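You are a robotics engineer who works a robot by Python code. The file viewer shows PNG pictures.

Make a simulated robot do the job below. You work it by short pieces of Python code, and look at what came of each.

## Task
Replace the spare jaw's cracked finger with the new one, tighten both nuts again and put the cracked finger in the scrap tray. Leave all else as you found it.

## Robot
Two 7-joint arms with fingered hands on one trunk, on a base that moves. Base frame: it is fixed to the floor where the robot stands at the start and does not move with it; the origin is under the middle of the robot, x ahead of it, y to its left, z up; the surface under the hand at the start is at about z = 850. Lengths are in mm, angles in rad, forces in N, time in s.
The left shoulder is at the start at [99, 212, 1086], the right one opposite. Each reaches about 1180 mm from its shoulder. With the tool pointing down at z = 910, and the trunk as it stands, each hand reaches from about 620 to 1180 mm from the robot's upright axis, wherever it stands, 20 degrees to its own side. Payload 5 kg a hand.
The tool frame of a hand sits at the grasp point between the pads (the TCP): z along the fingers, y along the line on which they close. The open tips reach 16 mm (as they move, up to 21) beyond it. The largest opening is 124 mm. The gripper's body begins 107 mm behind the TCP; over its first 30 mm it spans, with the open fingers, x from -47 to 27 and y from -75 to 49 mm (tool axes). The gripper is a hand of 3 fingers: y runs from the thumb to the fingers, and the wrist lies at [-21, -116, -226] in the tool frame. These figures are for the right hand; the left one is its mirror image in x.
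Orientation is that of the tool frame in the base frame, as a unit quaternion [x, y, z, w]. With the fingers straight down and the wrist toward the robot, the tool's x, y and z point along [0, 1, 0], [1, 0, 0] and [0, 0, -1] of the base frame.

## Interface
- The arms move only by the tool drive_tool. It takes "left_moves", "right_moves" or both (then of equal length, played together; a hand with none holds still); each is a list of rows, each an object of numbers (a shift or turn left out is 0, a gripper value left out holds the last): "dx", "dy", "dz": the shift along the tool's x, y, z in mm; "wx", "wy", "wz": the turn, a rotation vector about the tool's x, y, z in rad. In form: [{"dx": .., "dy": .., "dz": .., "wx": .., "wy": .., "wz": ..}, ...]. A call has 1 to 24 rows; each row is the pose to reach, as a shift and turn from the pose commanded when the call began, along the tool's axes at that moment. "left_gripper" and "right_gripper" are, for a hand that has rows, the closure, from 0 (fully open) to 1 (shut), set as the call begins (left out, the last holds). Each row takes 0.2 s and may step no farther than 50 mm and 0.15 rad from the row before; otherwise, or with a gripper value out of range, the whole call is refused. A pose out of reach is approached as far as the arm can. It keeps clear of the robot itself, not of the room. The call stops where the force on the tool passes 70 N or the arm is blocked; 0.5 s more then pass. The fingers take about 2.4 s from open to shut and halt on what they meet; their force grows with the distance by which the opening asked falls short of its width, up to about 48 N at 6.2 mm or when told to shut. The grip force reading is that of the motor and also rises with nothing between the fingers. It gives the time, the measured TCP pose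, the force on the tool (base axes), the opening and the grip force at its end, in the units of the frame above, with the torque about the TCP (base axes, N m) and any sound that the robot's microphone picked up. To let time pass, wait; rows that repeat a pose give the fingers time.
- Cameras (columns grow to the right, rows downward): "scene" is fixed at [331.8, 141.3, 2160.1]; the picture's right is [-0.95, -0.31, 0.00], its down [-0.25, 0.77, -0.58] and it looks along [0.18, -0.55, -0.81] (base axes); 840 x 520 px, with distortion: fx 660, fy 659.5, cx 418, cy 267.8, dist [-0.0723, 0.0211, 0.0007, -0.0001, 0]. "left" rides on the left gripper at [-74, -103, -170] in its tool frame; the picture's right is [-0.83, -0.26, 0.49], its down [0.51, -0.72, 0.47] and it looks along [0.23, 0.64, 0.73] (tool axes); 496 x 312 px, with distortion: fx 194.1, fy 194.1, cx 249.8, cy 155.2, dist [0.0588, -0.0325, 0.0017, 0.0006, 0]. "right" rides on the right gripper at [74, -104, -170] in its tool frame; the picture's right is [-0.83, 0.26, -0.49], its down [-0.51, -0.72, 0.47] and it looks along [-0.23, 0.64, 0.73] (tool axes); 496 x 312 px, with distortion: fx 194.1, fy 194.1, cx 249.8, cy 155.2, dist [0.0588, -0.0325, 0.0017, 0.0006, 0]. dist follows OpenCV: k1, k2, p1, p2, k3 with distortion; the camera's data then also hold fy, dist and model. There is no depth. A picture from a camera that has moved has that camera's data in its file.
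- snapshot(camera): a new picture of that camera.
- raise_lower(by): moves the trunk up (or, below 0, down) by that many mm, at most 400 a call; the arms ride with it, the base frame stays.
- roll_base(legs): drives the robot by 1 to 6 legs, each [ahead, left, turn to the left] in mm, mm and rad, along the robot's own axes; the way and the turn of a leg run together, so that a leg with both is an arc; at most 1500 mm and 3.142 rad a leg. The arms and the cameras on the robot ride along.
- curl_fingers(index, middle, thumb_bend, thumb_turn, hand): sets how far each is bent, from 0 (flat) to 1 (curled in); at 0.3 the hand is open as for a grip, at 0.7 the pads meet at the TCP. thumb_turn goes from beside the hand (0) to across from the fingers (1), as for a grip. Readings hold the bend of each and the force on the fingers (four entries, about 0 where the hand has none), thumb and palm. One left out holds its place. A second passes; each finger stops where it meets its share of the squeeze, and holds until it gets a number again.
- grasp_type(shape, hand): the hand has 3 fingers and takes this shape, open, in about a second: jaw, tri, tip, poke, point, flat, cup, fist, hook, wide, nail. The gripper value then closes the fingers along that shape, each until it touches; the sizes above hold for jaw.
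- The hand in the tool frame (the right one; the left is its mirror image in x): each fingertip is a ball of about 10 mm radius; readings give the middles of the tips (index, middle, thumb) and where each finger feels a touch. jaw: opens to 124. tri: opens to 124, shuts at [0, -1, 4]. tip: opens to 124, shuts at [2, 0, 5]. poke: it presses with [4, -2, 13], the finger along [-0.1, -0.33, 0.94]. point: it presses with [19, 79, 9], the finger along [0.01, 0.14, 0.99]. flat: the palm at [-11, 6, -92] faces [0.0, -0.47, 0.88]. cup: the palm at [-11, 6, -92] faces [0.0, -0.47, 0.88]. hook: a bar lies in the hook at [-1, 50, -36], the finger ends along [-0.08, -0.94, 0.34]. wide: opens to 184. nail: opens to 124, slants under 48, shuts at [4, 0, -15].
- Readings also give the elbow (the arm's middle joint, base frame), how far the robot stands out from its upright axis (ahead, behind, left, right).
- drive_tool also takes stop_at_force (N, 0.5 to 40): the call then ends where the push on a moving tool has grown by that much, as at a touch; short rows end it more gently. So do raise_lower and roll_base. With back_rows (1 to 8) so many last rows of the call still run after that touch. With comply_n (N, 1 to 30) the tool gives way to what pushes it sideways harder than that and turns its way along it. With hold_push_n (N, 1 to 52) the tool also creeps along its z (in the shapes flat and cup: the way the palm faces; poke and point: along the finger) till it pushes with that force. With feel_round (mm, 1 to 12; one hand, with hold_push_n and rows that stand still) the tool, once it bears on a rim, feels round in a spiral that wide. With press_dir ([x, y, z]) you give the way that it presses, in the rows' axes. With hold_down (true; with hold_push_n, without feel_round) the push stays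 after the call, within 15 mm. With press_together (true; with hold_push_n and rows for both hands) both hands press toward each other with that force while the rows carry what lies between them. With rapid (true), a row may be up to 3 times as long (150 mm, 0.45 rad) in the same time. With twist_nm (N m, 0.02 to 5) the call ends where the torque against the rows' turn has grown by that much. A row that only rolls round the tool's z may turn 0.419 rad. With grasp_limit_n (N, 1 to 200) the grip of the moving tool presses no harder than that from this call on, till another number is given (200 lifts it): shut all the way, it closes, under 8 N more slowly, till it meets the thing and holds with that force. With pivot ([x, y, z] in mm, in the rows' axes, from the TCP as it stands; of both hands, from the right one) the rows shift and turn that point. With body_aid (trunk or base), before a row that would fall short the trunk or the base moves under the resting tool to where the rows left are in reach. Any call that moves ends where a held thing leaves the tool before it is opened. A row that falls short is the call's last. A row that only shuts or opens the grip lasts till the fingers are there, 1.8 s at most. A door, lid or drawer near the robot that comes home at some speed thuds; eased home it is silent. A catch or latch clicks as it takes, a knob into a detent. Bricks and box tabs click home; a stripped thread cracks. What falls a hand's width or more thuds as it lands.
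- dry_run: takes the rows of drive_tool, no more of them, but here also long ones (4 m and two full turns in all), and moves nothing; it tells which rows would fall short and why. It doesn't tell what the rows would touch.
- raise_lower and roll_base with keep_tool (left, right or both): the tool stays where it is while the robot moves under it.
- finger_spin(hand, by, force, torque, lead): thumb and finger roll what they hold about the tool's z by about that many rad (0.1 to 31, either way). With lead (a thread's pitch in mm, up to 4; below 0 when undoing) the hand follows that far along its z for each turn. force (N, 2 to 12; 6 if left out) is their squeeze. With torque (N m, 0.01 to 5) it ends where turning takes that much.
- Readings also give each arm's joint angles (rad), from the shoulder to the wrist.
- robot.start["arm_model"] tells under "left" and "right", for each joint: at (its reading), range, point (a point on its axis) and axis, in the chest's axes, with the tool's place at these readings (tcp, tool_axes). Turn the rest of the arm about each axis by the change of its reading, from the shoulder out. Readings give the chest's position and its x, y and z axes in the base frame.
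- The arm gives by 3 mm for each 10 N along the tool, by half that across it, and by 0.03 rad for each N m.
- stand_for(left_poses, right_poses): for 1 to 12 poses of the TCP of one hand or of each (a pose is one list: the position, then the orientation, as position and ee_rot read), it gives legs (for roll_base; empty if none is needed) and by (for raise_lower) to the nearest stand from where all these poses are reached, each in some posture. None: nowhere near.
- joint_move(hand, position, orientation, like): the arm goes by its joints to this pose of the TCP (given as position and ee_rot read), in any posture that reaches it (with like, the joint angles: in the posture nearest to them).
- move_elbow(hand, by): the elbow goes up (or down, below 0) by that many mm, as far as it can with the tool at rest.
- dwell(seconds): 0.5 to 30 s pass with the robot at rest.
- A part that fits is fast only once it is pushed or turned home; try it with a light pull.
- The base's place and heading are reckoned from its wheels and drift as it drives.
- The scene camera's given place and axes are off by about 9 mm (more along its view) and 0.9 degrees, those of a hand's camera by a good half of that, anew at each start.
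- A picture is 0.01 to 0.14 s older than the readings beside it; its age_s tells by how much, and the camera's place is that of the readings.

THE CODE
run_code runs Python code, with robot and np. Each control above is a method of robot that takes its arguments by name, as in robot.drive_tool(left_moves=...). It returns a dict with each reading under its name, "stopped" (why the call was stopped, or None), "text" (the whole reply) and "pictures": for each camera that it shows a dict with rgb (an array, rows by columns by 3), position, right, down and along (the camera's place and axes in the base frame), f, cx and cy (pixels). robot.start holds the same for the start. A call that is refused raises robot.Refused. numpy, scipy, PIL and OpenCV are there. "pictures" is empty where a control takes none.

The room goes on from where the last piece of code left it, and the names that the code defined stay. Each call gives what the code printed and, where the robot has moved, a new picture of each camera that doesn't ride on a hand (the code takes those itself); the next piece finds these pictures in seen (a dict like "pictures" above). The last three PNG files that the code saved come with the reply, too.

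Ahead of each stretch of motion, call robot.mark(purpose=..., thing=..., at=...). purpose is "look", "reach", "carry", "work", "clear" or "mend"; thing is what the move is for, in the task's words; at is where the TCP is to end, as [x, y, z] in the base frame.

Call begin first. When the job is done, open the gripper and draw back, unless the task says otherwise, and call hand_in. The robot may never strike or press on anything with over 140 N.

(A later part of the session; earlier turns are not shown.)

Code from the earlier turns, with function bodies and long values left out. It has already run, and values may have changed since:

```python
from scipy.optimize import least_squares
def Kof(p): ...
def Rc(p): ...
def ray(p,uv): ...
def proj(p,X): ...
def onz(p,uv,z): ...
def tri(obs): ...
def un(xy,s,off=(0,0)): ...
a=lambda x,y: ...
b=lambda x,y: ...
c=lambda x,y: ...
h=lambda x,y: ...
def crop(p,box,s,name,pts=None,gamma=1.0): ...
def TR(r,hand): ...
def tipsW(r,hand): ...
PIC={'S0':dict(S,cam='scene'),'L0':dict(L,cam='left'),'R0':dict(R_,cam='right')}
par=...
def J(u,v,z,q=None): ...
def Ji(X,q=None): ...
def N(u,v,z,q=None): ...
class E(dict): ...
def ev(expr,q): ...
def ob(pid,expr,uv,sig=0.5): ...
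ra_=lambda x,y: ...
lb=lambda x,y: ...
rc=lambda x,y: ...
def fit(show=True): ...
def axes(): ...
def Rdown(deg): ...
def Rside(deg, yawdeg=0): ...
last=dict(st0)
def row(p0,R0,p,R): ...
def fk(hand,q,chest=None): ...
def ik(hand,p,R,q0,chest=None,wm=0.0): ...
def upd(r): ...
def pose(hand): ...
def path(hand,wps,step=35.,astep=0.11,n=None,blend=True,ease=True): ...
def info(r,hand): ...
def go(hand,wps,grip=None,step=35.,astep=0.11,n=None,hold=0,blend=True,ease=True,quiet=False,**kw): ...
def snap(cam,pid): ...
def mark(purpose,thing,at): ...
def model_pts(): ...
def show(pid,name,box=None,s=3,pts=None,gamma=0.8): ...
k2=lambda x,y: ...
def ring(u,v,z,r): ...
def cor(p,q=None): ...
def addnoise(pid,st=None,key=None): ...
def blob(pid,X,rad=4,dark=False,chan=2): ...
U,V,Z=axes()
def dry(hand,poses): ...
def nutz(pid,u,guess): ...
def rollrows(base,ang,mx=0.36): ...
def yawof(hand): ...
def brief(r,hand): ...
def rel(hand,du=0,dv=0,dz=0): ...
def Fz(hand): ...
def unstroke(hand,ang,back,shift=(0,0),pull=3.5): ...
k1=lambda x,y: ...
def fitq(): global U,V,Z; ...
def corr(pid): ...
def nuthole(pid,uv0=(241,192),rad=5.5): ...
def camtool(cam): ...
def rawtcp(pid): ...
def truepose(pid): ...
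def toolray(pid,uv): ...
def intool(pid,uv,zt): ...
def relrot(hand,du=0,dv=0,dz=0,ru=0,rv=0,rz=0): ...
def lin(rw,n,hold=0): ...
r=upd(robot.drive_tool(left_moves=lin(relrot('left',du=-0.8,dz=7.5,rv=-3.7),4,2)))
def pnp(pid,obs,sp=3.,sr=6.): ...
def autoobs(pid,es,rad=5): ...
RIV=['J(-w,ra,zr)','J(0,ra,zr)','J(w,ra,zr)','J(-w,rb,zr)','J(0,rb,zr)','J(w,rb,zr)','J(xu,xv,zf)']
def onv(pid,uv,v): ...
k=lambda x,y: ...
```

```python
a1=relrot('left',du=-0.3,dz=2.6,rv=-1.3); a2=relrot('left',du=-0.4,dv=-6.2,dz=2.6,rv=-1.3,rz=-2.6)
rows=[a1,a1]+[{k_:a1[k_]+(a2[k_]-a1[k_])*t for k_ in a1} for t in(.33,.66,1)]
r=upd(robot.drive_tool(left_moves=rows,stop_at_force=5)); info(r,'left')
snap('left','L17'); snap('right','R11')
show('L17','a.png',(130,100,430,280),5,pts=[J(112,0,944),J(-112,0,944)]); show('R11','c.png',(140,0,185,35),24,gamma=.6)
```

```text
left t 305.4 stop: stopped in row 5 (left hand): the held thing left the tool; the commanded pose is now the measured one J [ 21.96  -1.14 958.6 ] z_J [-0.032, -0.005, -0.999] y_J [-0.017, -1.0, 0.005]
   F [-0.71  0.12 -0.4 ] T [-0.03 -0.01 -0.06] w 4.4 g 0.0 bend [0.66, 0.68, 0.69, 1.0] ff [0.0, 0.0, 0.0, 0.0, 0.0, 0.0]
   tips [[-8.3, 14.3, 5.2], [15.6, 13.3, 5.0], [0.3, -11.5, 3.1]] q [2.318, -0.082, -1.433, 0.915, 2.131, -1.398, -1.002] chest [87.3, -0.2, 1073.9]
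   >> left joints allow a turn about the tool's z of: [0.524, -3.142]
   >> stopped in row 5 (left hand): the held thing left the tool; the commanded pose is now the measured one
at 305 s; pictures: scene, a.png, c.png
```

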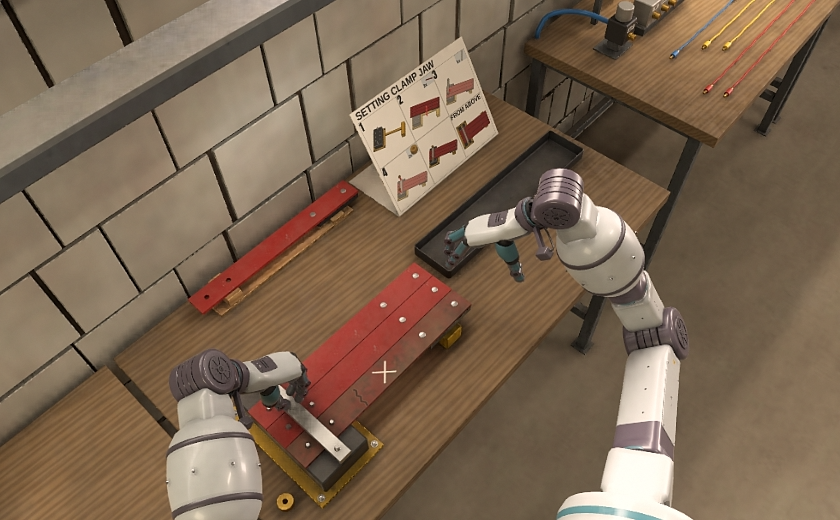

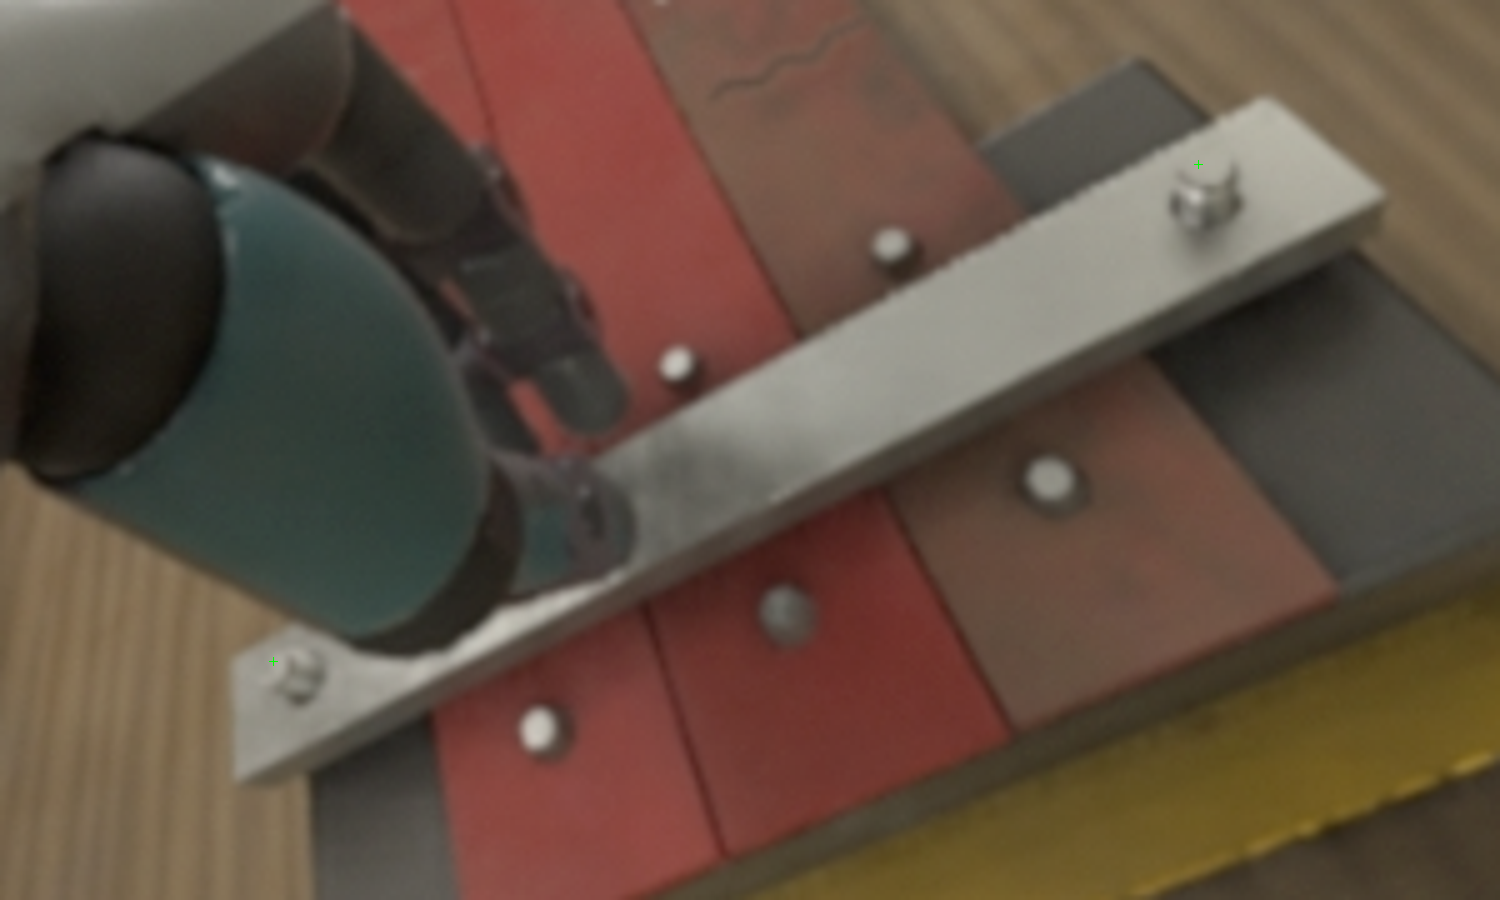

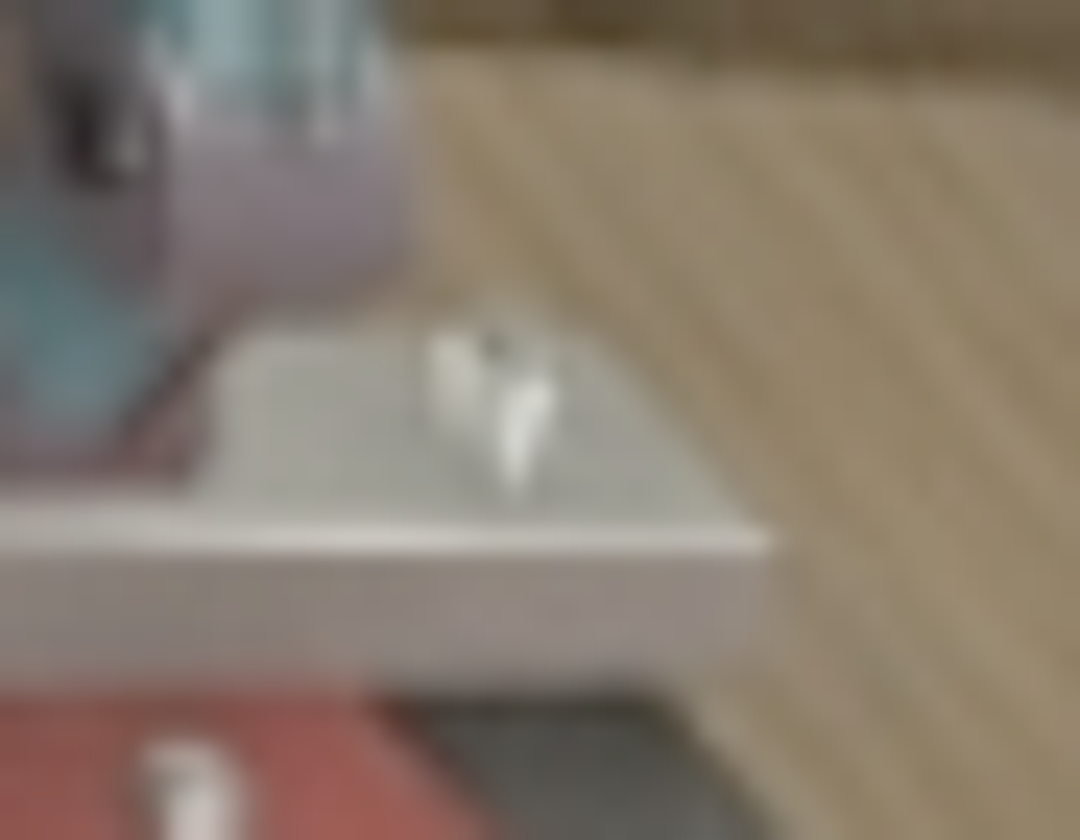

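```python
print(Ji(pose('right')[0]),last['right_joint angles'])
print(dry('right',[(J(0,-250,1050),Rdown(55)),(J(110.5,0,990),Rdown(90)),(J(110.5,0,928),Rdown(90)),(J(110.5,0,965),Rdown(90)),(J(88,135,965),Rdown(90)),(J(88,135,882),Rdown(90))]))
print(dry('left',[(J(-118.5,0,965),Rdown(-90)),(J(-118.5,0,928),Rdown(-90)),(J(-118.5,0,965),Rdown(-90)),(J(-141,135,965),Rdown(-90)),(J(-141,135,882),Rdown(-90))]))
q=np.array(last['right_joint angles'])
for p,d in[(J(0,-250,1050),55),(J(110.5,0,990),90),(J(110.5,0,928),90),(J(88,135,882),90)]:
    q,e=ik('right',p,Rdown(d),q,wm=3); print(q,e,Ji(fk('right',q)[2][3]))
# nuts on the bench, wall and rack
addnoise('L13'); addnoise('L12'); addnoise('L14')
par.update(cu=44.,cv=134.)
for e,uv,sg in [('J(w,d,zpt)',h(1001,461),.35),('J(0,d,zpt)',h(1107,602),.35),('J(-w,d,zpt)',h(1271,823),.4),('J(w,-d,zpt)',h(1184,365),.35),('J(0,-d,zpt)',h(1342,497),.4),('J(su,sv,zs)',h(867,459),.4),
 ('J(w/2,v0,zf)',h(962,572),.5),('J(-w/2,v0,zf)',h(1064,749),.5),('J(w+hw,v0,zf)',h(893,457),.5),('J(cu,cv,az)',h(830,648),.3),('N(0,d,nz)',h(877,81),.4),('N(0,-d,nz)',h(961,19),.4),('N(hw,v0,nz)',h(825,100),.6)]: ob('L13',e,uv,sg)
for e,uv,sg in [('J(w,d,zpt)',h(938,269),.4),('J(0,d,zpt)',h(1085,436),.4),('J(-w,d,zpt)',h(1396,781),.5),('J(w,-d,zpt)',h(1213,99),.4),('J(su,sv,zs)',h(795,353),.4),('J(w/2,v0,zf)',h(872,434),.5),('J(-w/2,v0,zf)',h(1007,671),.5),('J(w+hw,v0,zf)',h(799,299),.5)]: ob('L12',e,uv,sg)
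for e,uv,sg in [('J(-w,-d,zpt)',h(932,440),.35),('J(0,-d,zpt)',h(806,511),.35),('J(w,-d,zpt)',h(693,574),.4),('J(-w,d,zpt)',h(1024,580),.35),('J(-su,sv,zs)',h(1362,667),.4),('J(xu,xv,zf)',h(817,258),.35),('J(-w/2,v0,zf)',h(999,723),.5),('J(w/2,v0,zf)',h(832,793),.5),('J(-w-hw,v0,zf)',h(1192,643),.5),('J(au,av,az)',h(1368,909),.6),('N(0,d,nz)',h(274,803),.5)]: ob('L14',e,uv,sg)
for e,c0 in autoobs('L14',RIV[:6],4): ob('L14',e,c0,.5)
fitq()
print('new',Ji(N(0,0,par['nz'])),np.degrees(par['nyaw']-par['yaw']))
print('wall',Ji(tri([(cor(PIC['L13']),h(546,183)),(cor(PIC['L12']),h(451,73))])[0]),tri([(cor(PIC['L13']),h(546,183)),(cor(PIC['L12']),h(451,73))])[1])
print('wall',Ji(tri([(cor(PIC['L13']),h(693,66)),(cor(PIC['L0']),h(799,33))])[0]),Ji(tri([(cor(PIC['L13']),h(531,207)),(cor(PIC['L12']),h(431,109))])[0]))
print('back edge',[Ji(onz(cor(PIC['L13']),h(*uv),850)) for uv in[(650,277),(800,170)]], 'rack corner',Ji(onz(cor(PIC['L13']),h(917,153),850)),Ji(onz(cor(PIC['L13']),h(1130,8),850)))
```

```text
[-110.98 -443.14 1072.4 ] [0.353, 1.246, 1.211, 1.963, 1.485, -1.864, 0.091]
right hand would fall short: row 5, 6 (row 5: the arm would meet the other arm; short by 7.0 mm and 0.0 rad; the last pose is in reach with the trunk moved by 150.0 mm; with body_aid the robot looks for a place from which the rows are in reach)
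every row is in reach
[ 0.25  1.65  0.8   1.79  1.89 -1.31 -0.23] 0.002296847261390906 [-379.17 -602.6  1111.27]
[-0.59  2.19  1.39  1.33  2.2  -1.24 -0.82] 0.011677333925819105 [-199.36 -403.74 1154.7 ]
[-0.63  2.18  1.32  1.36  2.21 -1.14 -0.87] 0.011497846555941266 [-199.36 -409.75 1139.41]
[-0.71  2.36  1.34  1.37  2.14 -0.99 -0.72] 0.025287435556080776 [-164.17 -328.82 1127.56]
{'ox': 745.069, 'oy': -293.68, 'yaw': -0.424, 'zf': 917.801, 'zb': 908.366, 'zbar': 931.17, 'znut': 952.724, 'zpin': 922.426, 'zpl': 858.597, 's': 112.016, 'w': 59.024, 'd': 32.597, 'v0': 65.876, 'v1': -440.327, 'ra': -305.917, 'rb': -413.904, 'zr': 918.518, 'bu': 132.996, 'bv': 65.1, 'barL': 134.31, 'barW': 15.284, 'pu': 149.414, 'pv': 91.72, 'su': 135.12, 'sv': 79.724, 'zs': 858.751, 'nx': 1069.188, 'ny': -536.423, 'nyaw': -0.426, 'nz': 898.071, 'hw': 28.99, 'zt': 850.0, 'scene0': 0.07, 'scene1': -1.048, 'scene2': -10.983, 'scene3': -0.01, 'scene4': 0.011, 'scene5': -0.013, 'left0': 2.877, 'left1': 2.871, 'left2': 5.772, 'left3': 0.006, 'left4': -0.003, 'left5': 0.009, 'right0': -0.473, 'right1': 2.299, 'right2': 1.771, 'right3': 0.008, 'right4': 0.005, 'right5': 0.002, 'bv2': 57.057, 'sv2': 71.678, 'pv2': 83.395, 'dv': 0.0, 'xu': -59.774, 'xv': -186.391, 'zpt': 923.903, 'zst': 943.209, 'au': -90.8, 'av': 133.344, 'az': 871.503, 'cu': 44.57, 'cv': 133.801}
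new [395.25 -88.06 898.07] -0.13458749356848443
wall [474.56 200.02 956.59] [0.04 0.04]
wall [-152.3    66.84 1173.69] [472.6  226.18 949.71]
back edge [array([447.6 , 178.09, 850.  ]), array([445.61,  14.57, 850.  ])] rack corner [365.37 -58.65 850.  ] [ 363.54 -217.58  850.  ]
at 305 s; pictures: scene
```

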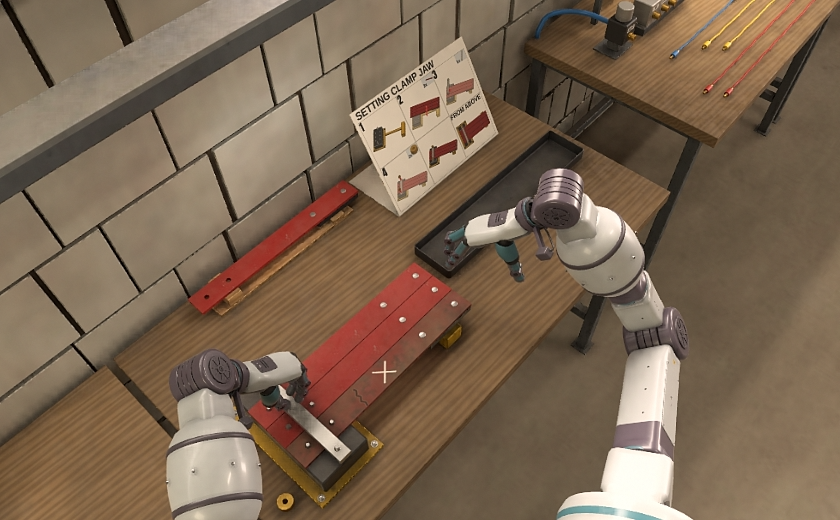

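```python
def dry2(lp,rp):
    (pl,Rl),(pr,Rr)=pose('left'),pose('right')
    r=robot.dry_run(left_moves=[row(pl,Rl,p,R) for p,R in lp],right_moves=[row(pr,Rr,p,R) for p,R in rp]); return '\n'.join(l for l in r['text'].split('\n') if 'fingertips' not in l)
Ll,Rr_=Rdown(-90),Rdown(90)
print(dry2([(J(-60,0,975),Ll),(J(-118.5,0,965),Ll),(J(-118.5,0,928),Ll),(J(-118.5,0,965),Ll),(J(-141,134,965),Ll),(J(-141,134,882),Ll)],
 [(J(0,-250,1050),Rdown(55)),(J(110.5,0,975),Rr_),(J(110.5,0,928),Rr_),(J(110.5,0,965),Rr_),(J(88,134,965),Rr_),(J(88,134,882),Rr_)]))
```

```text
every row is in reach
at 305 s; pictures: scene
```

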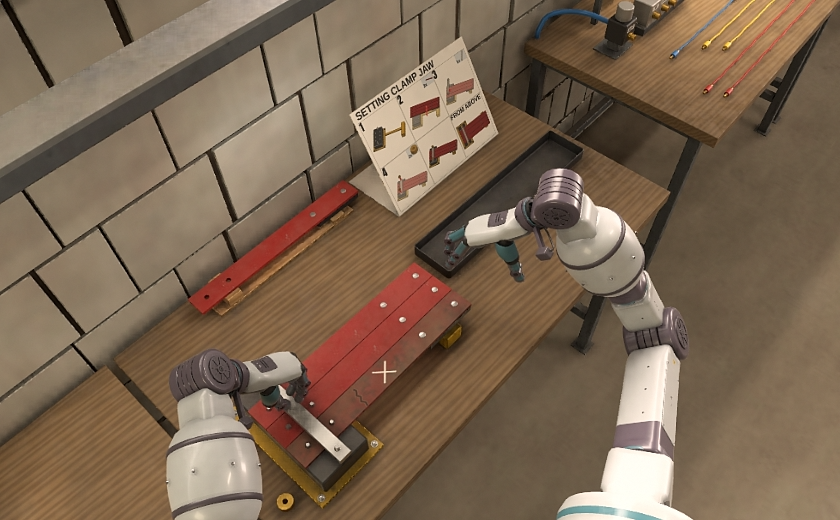

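```python
def go2(lw,rw,lg=None,rg=None,step=38.,astep=0.12,n=None,hold=0,ease=True,**kw):
    if n is None: n=max(len(path('left',lw,step,astep,ease=ease)),len(path('right',rw,step,astep,ease=ease)))
    A=path('left',lw,step,astep,n,ease=ease);B=path('right',rw,step,astep,n,ease=ease); A+=[A[-1]]*hold; B+=[B[-1]]*hold
    args=dict(left_moves=A,right_moves=B)
    if lg is not None: args['left_gripper']=float(lg)
    if rg is not None: args['right_gripper']=float(rg)
    r=upd(robot.drive_tool(**args,**kw)); brief(r,'left'); brief(r,'right'); return r
mark('reach','clamp bar',J(110.5,0,928))
r=go2([(J(-10,0,970),Ll),(J(-118.5,-0.5,966),Ll),(J(-118.5,-0.5,960),Ll)],[(J(40,-200,1040),Rdown(65)),(J(110.5,-10,985),Rr_),(J(110.5,0.5,965),Rr_)],0.645,0.645)
snap('left','L18'); snap('right','R12')
show('L18','a.png',pts=np.r_[model_pts()[1],tipsW(last,'left')]); show('R12','b.png',pts=np.r_[model_pts()[1],tipsW(last,'right')])
```

```text
t 309.3 None J [-119.6    -2.28  957.6 ] yaw -90 F [-0.23 -0.21 -1.2 ] Tz 0.0 w 42.5 ff 0.0 0.0
t 309.3 None J [111.45   0.32 964.2 ] yaw 90 F [0.15 0.4  0.4 ] Tz -0.03 w 43.7 ff 0.1 0.0
at 309 s; pictures: scene, a.png, b.png
```

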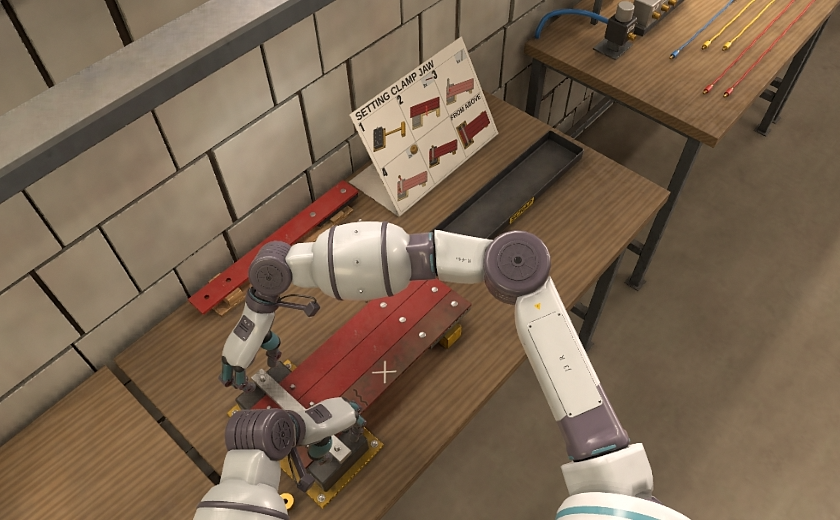

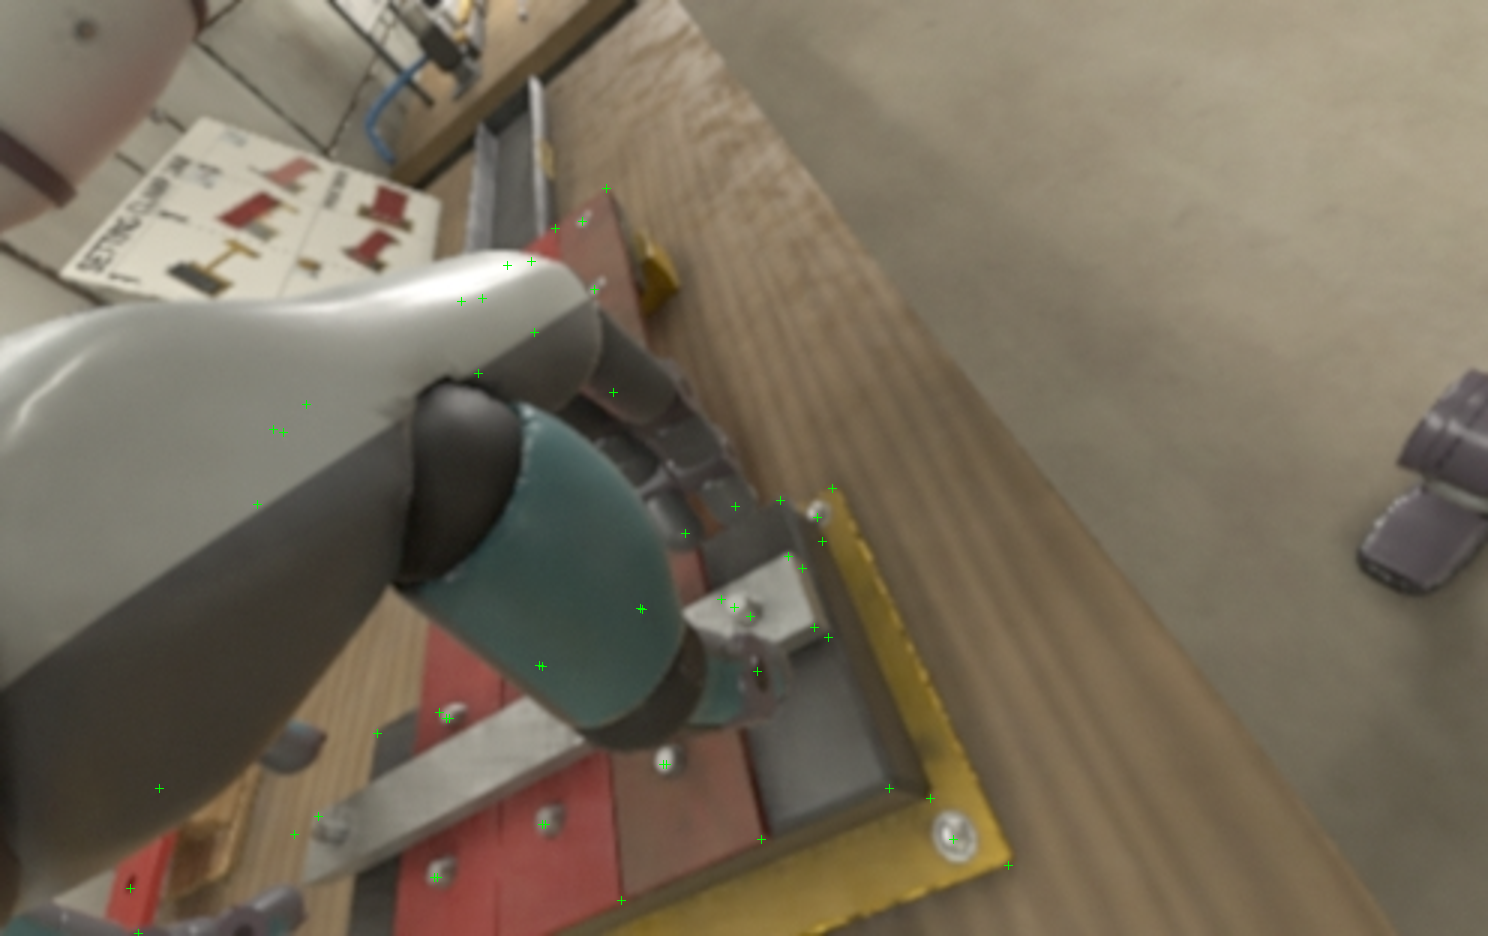

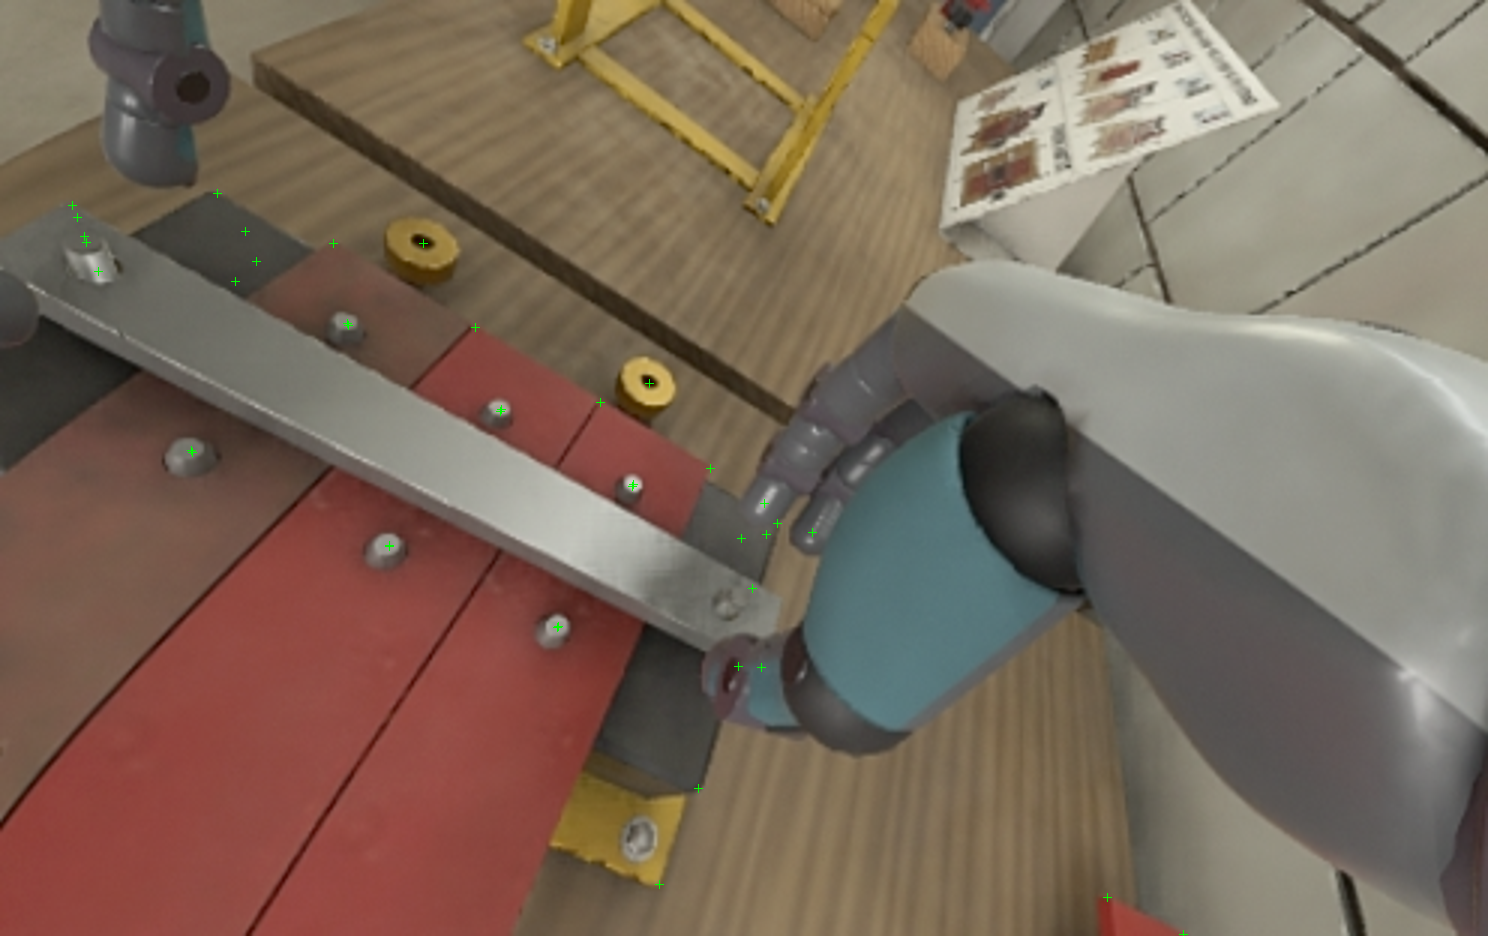

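```python
addnoise('R12'); addnoise('L18'); snap('scene','S2')
for e,uv,sg in [('J(-w,d,zpt)',h(344,320),.4),('J(0,d,zpt)',h(499,408),.35),('J(w,d,zpt)',h(632,483),.35),('J(-w,-d,zpt)',h(186,448),.5),('J(0,-d,zpt)',h(387,544),.4),('J(w,-d,zpt)',h(556,625),.35),
 ('J(su,-sv2,zs)',h(639,838),.4),('J(au,av,az)',h(422,240),.35),('J(cu,cv,az)',h(647,381),.35),('J(-w/2,v0,zf)',h(473,326),.5),('J(w/2,v0,zf)',h(597,402),.5),('J(-w-hw,v0,zf)',h(331,240),.6)]: ob('R12',e,uv,sg)
for e,uv,sg in [('J(-w,d,zpt)',h(664,759),.4),('J(w,d,zpt)',h(436,871),.5),('J(-su,sv,zs)',h(954,836),.4),('J(-su,-sv2,zs)',h(819,513),.5),('J(-w-hw,v0,zf)',h(766,838),.6),('J(-w/2,v0,zf)',h(620,896),.6)]: ob('L18',e,uv,sg)
for e,c0 in autoobs('L18',['J(-w,ra,zr)','J(-w,rb,zr)'],3.5): ob('L18',e,c0,.6)
fitq()
print(Ji(truepose('L18')[0]),Ji(truepose('R12')[0]))
ol,orr=corr('L18'),corr('R12')
r=go2([(J(-118,-0.7,927.5)-ol,Ll)],[(J(110.5,0.7,927.5)-orr,Rr_)],n=5)
print(last['left_finger forces'],last['right_finger forces'])
```

```text
{'ox': 744.908, 'oy': -293.598, 'yaw': -0.423, 'zf': 917.715, 'zb': 908.284, 'zbar': 931.111, 'znut': 952.679, 'zpin': 922.369, 'zpl': 858.49, 's': 112.022, 'w': 59.02, 'd': 32.578, 'v0': 65.929, 'v1': -440.201, 'ra': -305.822, 'rb': -413.795, 'zr': 918.458, 'bu': 133.016, 'bv': 65.168, 'barL': 134.322, 'barW': 15.294, 'pu': 149.423, 'pv': 91.778, 'su': 135.207, 'sv': 79.807, 'zs': 858.728, 'nx': 1069.297, 'ny': -535.886, 'nyaw': -0.425, 'nz': 898.01, 'hw': 29.056, 'zt': 850.0, 'scene0': 1.166, 'scene1': -1.625, 'scene2': -10.723, 'scene3': -0.01, 'scene4': 0.011, 'scene5': -0.013, 'left0': 3.032, 'left1': 2.882, 'left2': 5.574, 'left3': 0.007, 'left4': -0.002, 'left5': 0.01, 'right0': -0.337, 'right1': 2.603, 'right2': 2.497, 'right3': 0.008, 'right4': 0.005, 'right5': 0.002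, 'bv2': 57.055, 'sv2': 71.704, 'pv2': 83.357, 'dv': 0.0, 'xu': -59.763, 'xv': -186.392, 'zpt': 923.906, 'zst': 943.194, 'au': -90.835, 'av': 133.482, 'az': 871.739, 'cu': 44.232, 'cv': 133.688}
[-118.23   -1.39  958.48] [111.85   0.84 963.78]
t 311.3 None J [-119.48   -2.53  928.8 ] yaw -90 F [0.31 0.03 0.4 ] Tz 0.01 w 42.5 ff 0.0 0.1
t 311.3 None J [108.97   0.76 927.3 ] yaw 90 F [-0.06 -0.36  0.8 ] Tz 0.02 w 43.7 ff 0.0 0.0
[0.0, 0.0, 0.0, 0.0, 0.1, 0.1] [0.0, 0.0, 0.0, 0.0, 0.0, 0.1]
at 311 s; pictures: scene
```

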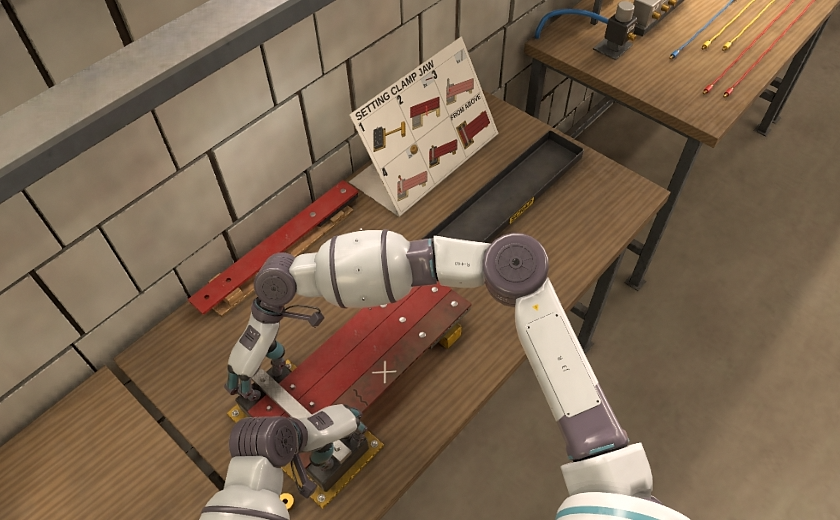

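```python
def both(rw_l,rw_r,n=1,hold=0,**kw):
    r=upd(robot.drive_tool(left_moves=lin(rw_l,n,hold),right_moves=lin(rw_r,n,hold),**kw)); brief(r,'left'); brief(r,'right'); return r
mark('carry','clamp bar',J(88,134,882))
r=both(rel('left',0,0.4,-0.5),rel('right',0,0,0),1,2,left_gripper=1.0,right_gripper=1.0,grasp_limit_n=20)
print(last['left_finger forces'],last['right_finger forces'],last['left_fingertips'],last['right_fingertips'])
```

```text
t 313.0 None J [-118.05   -2.55  926.4 ] yaw -90 F [-0.09 -0.04 -0.4 ] Tz 0.03 w 24.7 ff 14.5 19.3 left_touch: [[-8.2, 13.0, 4.2], [15.8, 12.7, 3.9], [-0.3, -17.1, 2.3]]
t 313.0 None J [109.05   0.58 926.9 ] yaw 90 F [-0.07  2.6  -0.5 ] Tz 0.05 w 24.5 ff 14.0 18.0 right_touch: [[7.7, 14.2, 5.3], [-16.8, 12.2, 3.8], [0.1, -16.5, 2.8]]
[14.5, 4.8, 0.1, 0.0, 19.3, 0.0] [14.0, 5.9, 0.0, 0.0, 18.0, 0.0] [[-7.9, 19.2, 5.4], [16.0, 21.5, 4.1], [-0.1, -24.7, 3.7]] [[7.6, 19.6, 5.2], [-15.4, 20.8, 5.2], [0.4, -24.0, 3.5]]
at 313 s; pictures: scene
```

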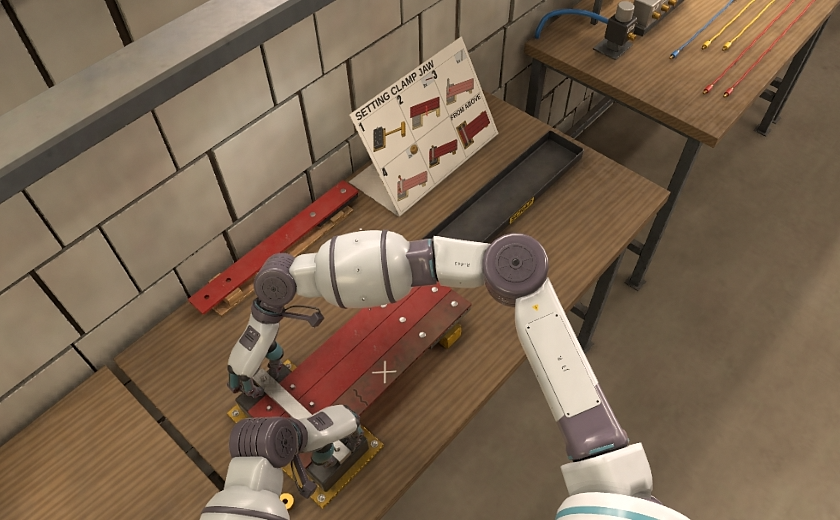

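```python
barL0,barR0=pose('left'),pose('right')
r=both(rel('left',0,0,38),rel('right',0,0.4,38),5,stop_at_force=12)
snap('left','L19'); snap('right','R13')
show('L19','a.png'); show('R13','b.png')
```

```text
t 315.6 None J [-118.05   -2.55  964.1 ] yaw -90 F [ 1.39  0.08 -4.  ] Tz 0.07 w 24.6 ff 13.7 18.9 left_touch: [[-8.2, 13.3, 5.4], [16.7, 12.9, 4.2], [0.9, -17.6, 3.2]]
t 315.6 None J [109.04   0.35 964.5 ] yaw 90 F [-0.94 -0.1  -4.7 ] Tz -0.02 w 24.5 ff 12.8 18.2 right_touch: [[7.8, 12.6, 5.0], [-15.2, 13.7, 4.5], [0.3, -17.5, 3.7]]
at 316 s; pictures: scene, a.png, b.png
```

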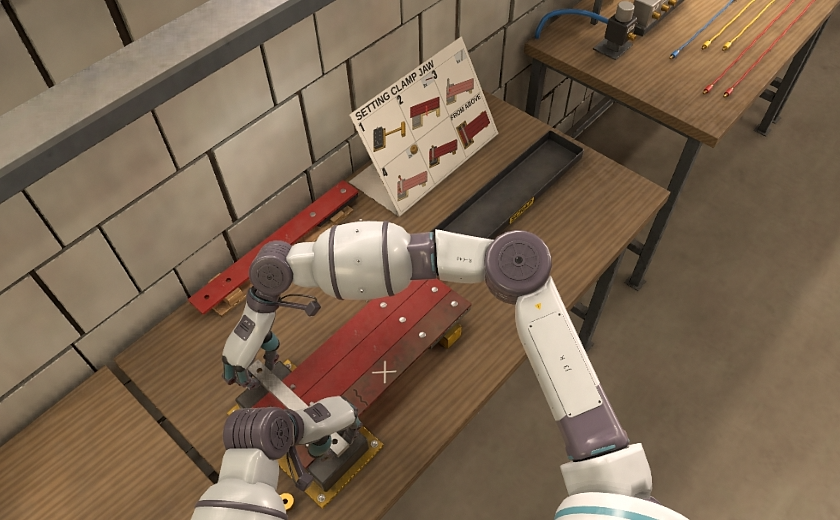

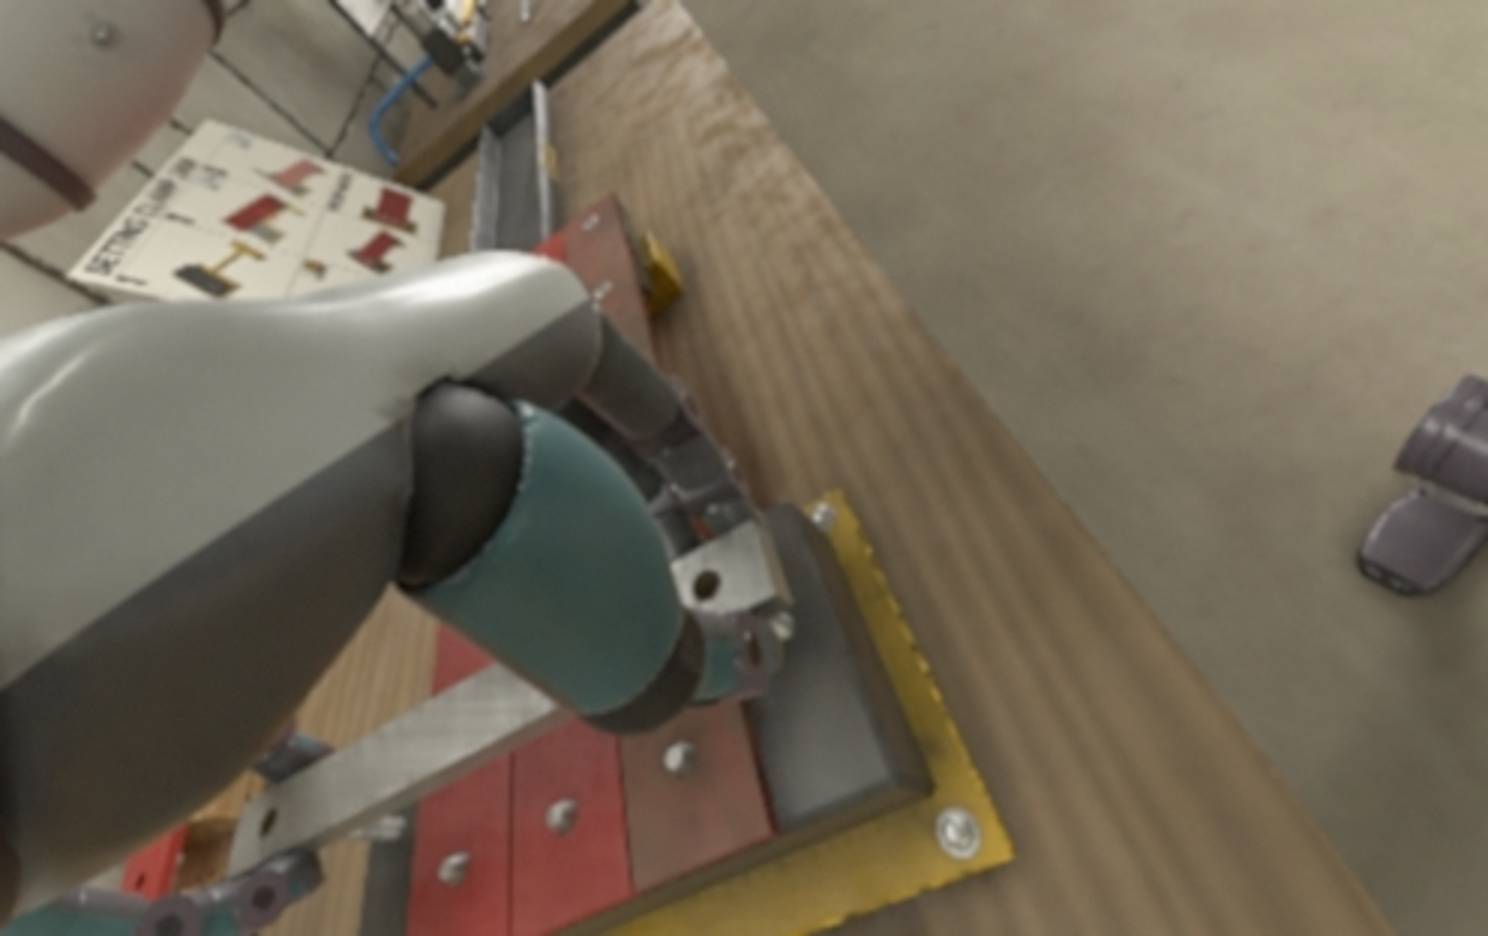

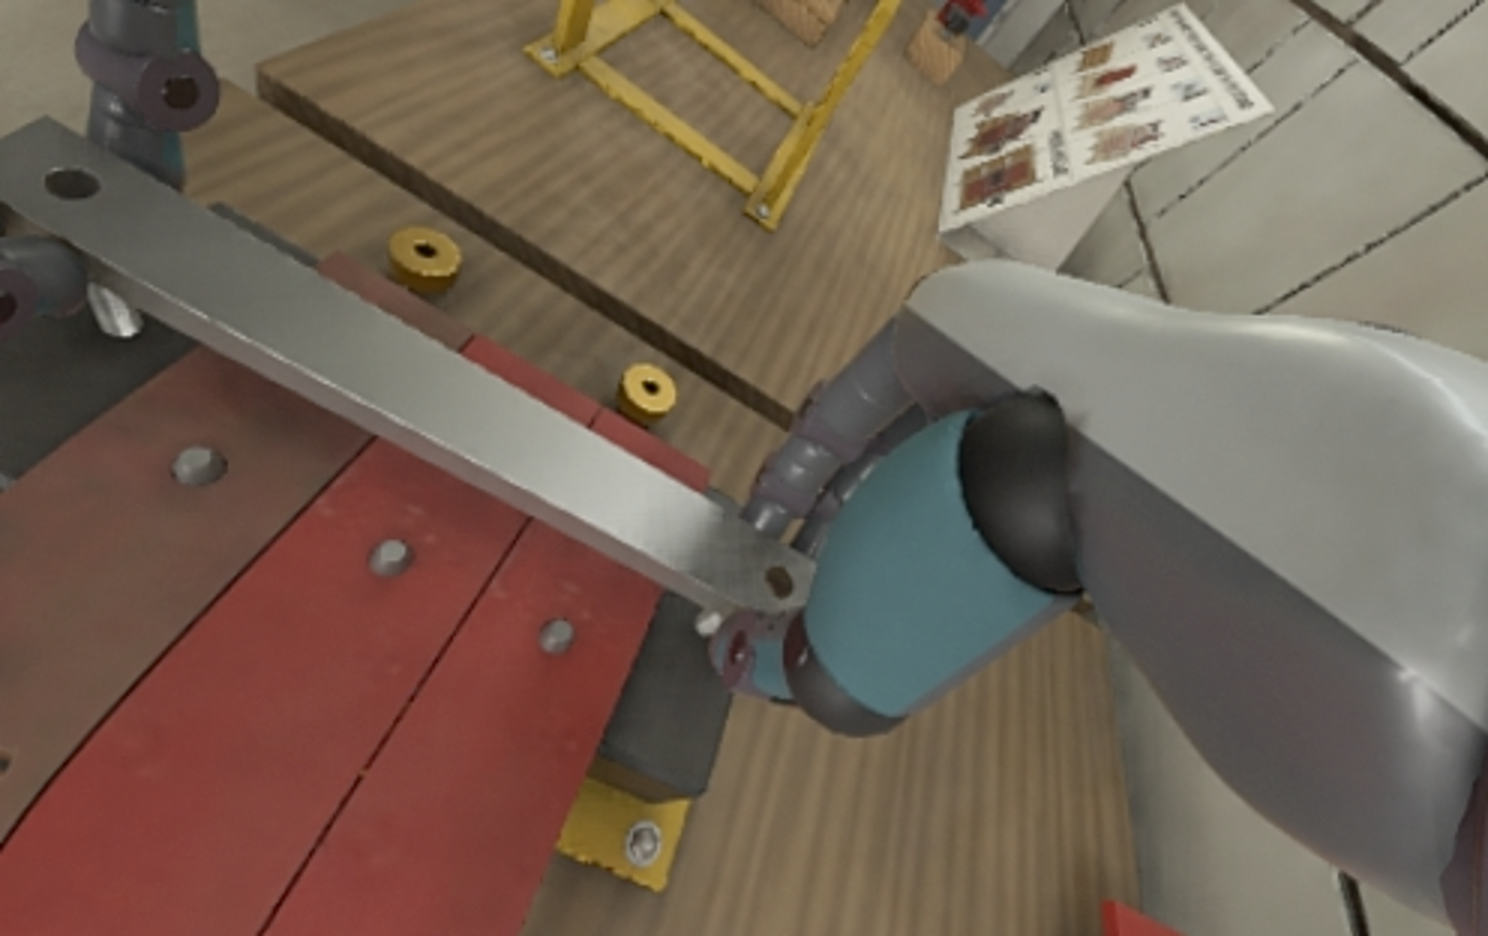

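```python
def carry2(wps,step=30.,**kw):
    (pl,_),(pr,_)=pose('left'),pose('right'); D=[w[0]*U+w[1]*V+w[2]*Z for w in wps]
    return go2([(pl+d,None) for d in D],[(pr+d,None) for d in D],step=step,**kw)
r=carry2([(0,4,16),(-14,85,16),(-22,134,0),(-22,135,-45)],step=26)
snap('left','L20'); snap('right','R14'); snap('scene','S3')
show('L20','a.png'); show('R14','b.png')
```

```text
t 318.2 None J [-140.57  134.8   919.6 ] yaw -90 F [-1.38  0.15 -4.8 ] Tz -0.03 w 24.6 ff 13.5 18.5 left_touch: [[-8.1, 13.4, 5.4], [15.8, 13.6, 4.5], [0.0, -17.2, 2.3]]
t 318.2 None J [ 85.84 135.31 920.2 ] yaw 90 F [ 1.14  0.4  -4.5 ] Tz -0.05 w 24.5 ff 13.1 18.4 right_touch: [[7.7, 12.9, 4.5], [-16.1, 12.9, 4.2], [0.6, -16.4, 3.4]]
at 318 s; pictures: scene, a.png, b.png
```

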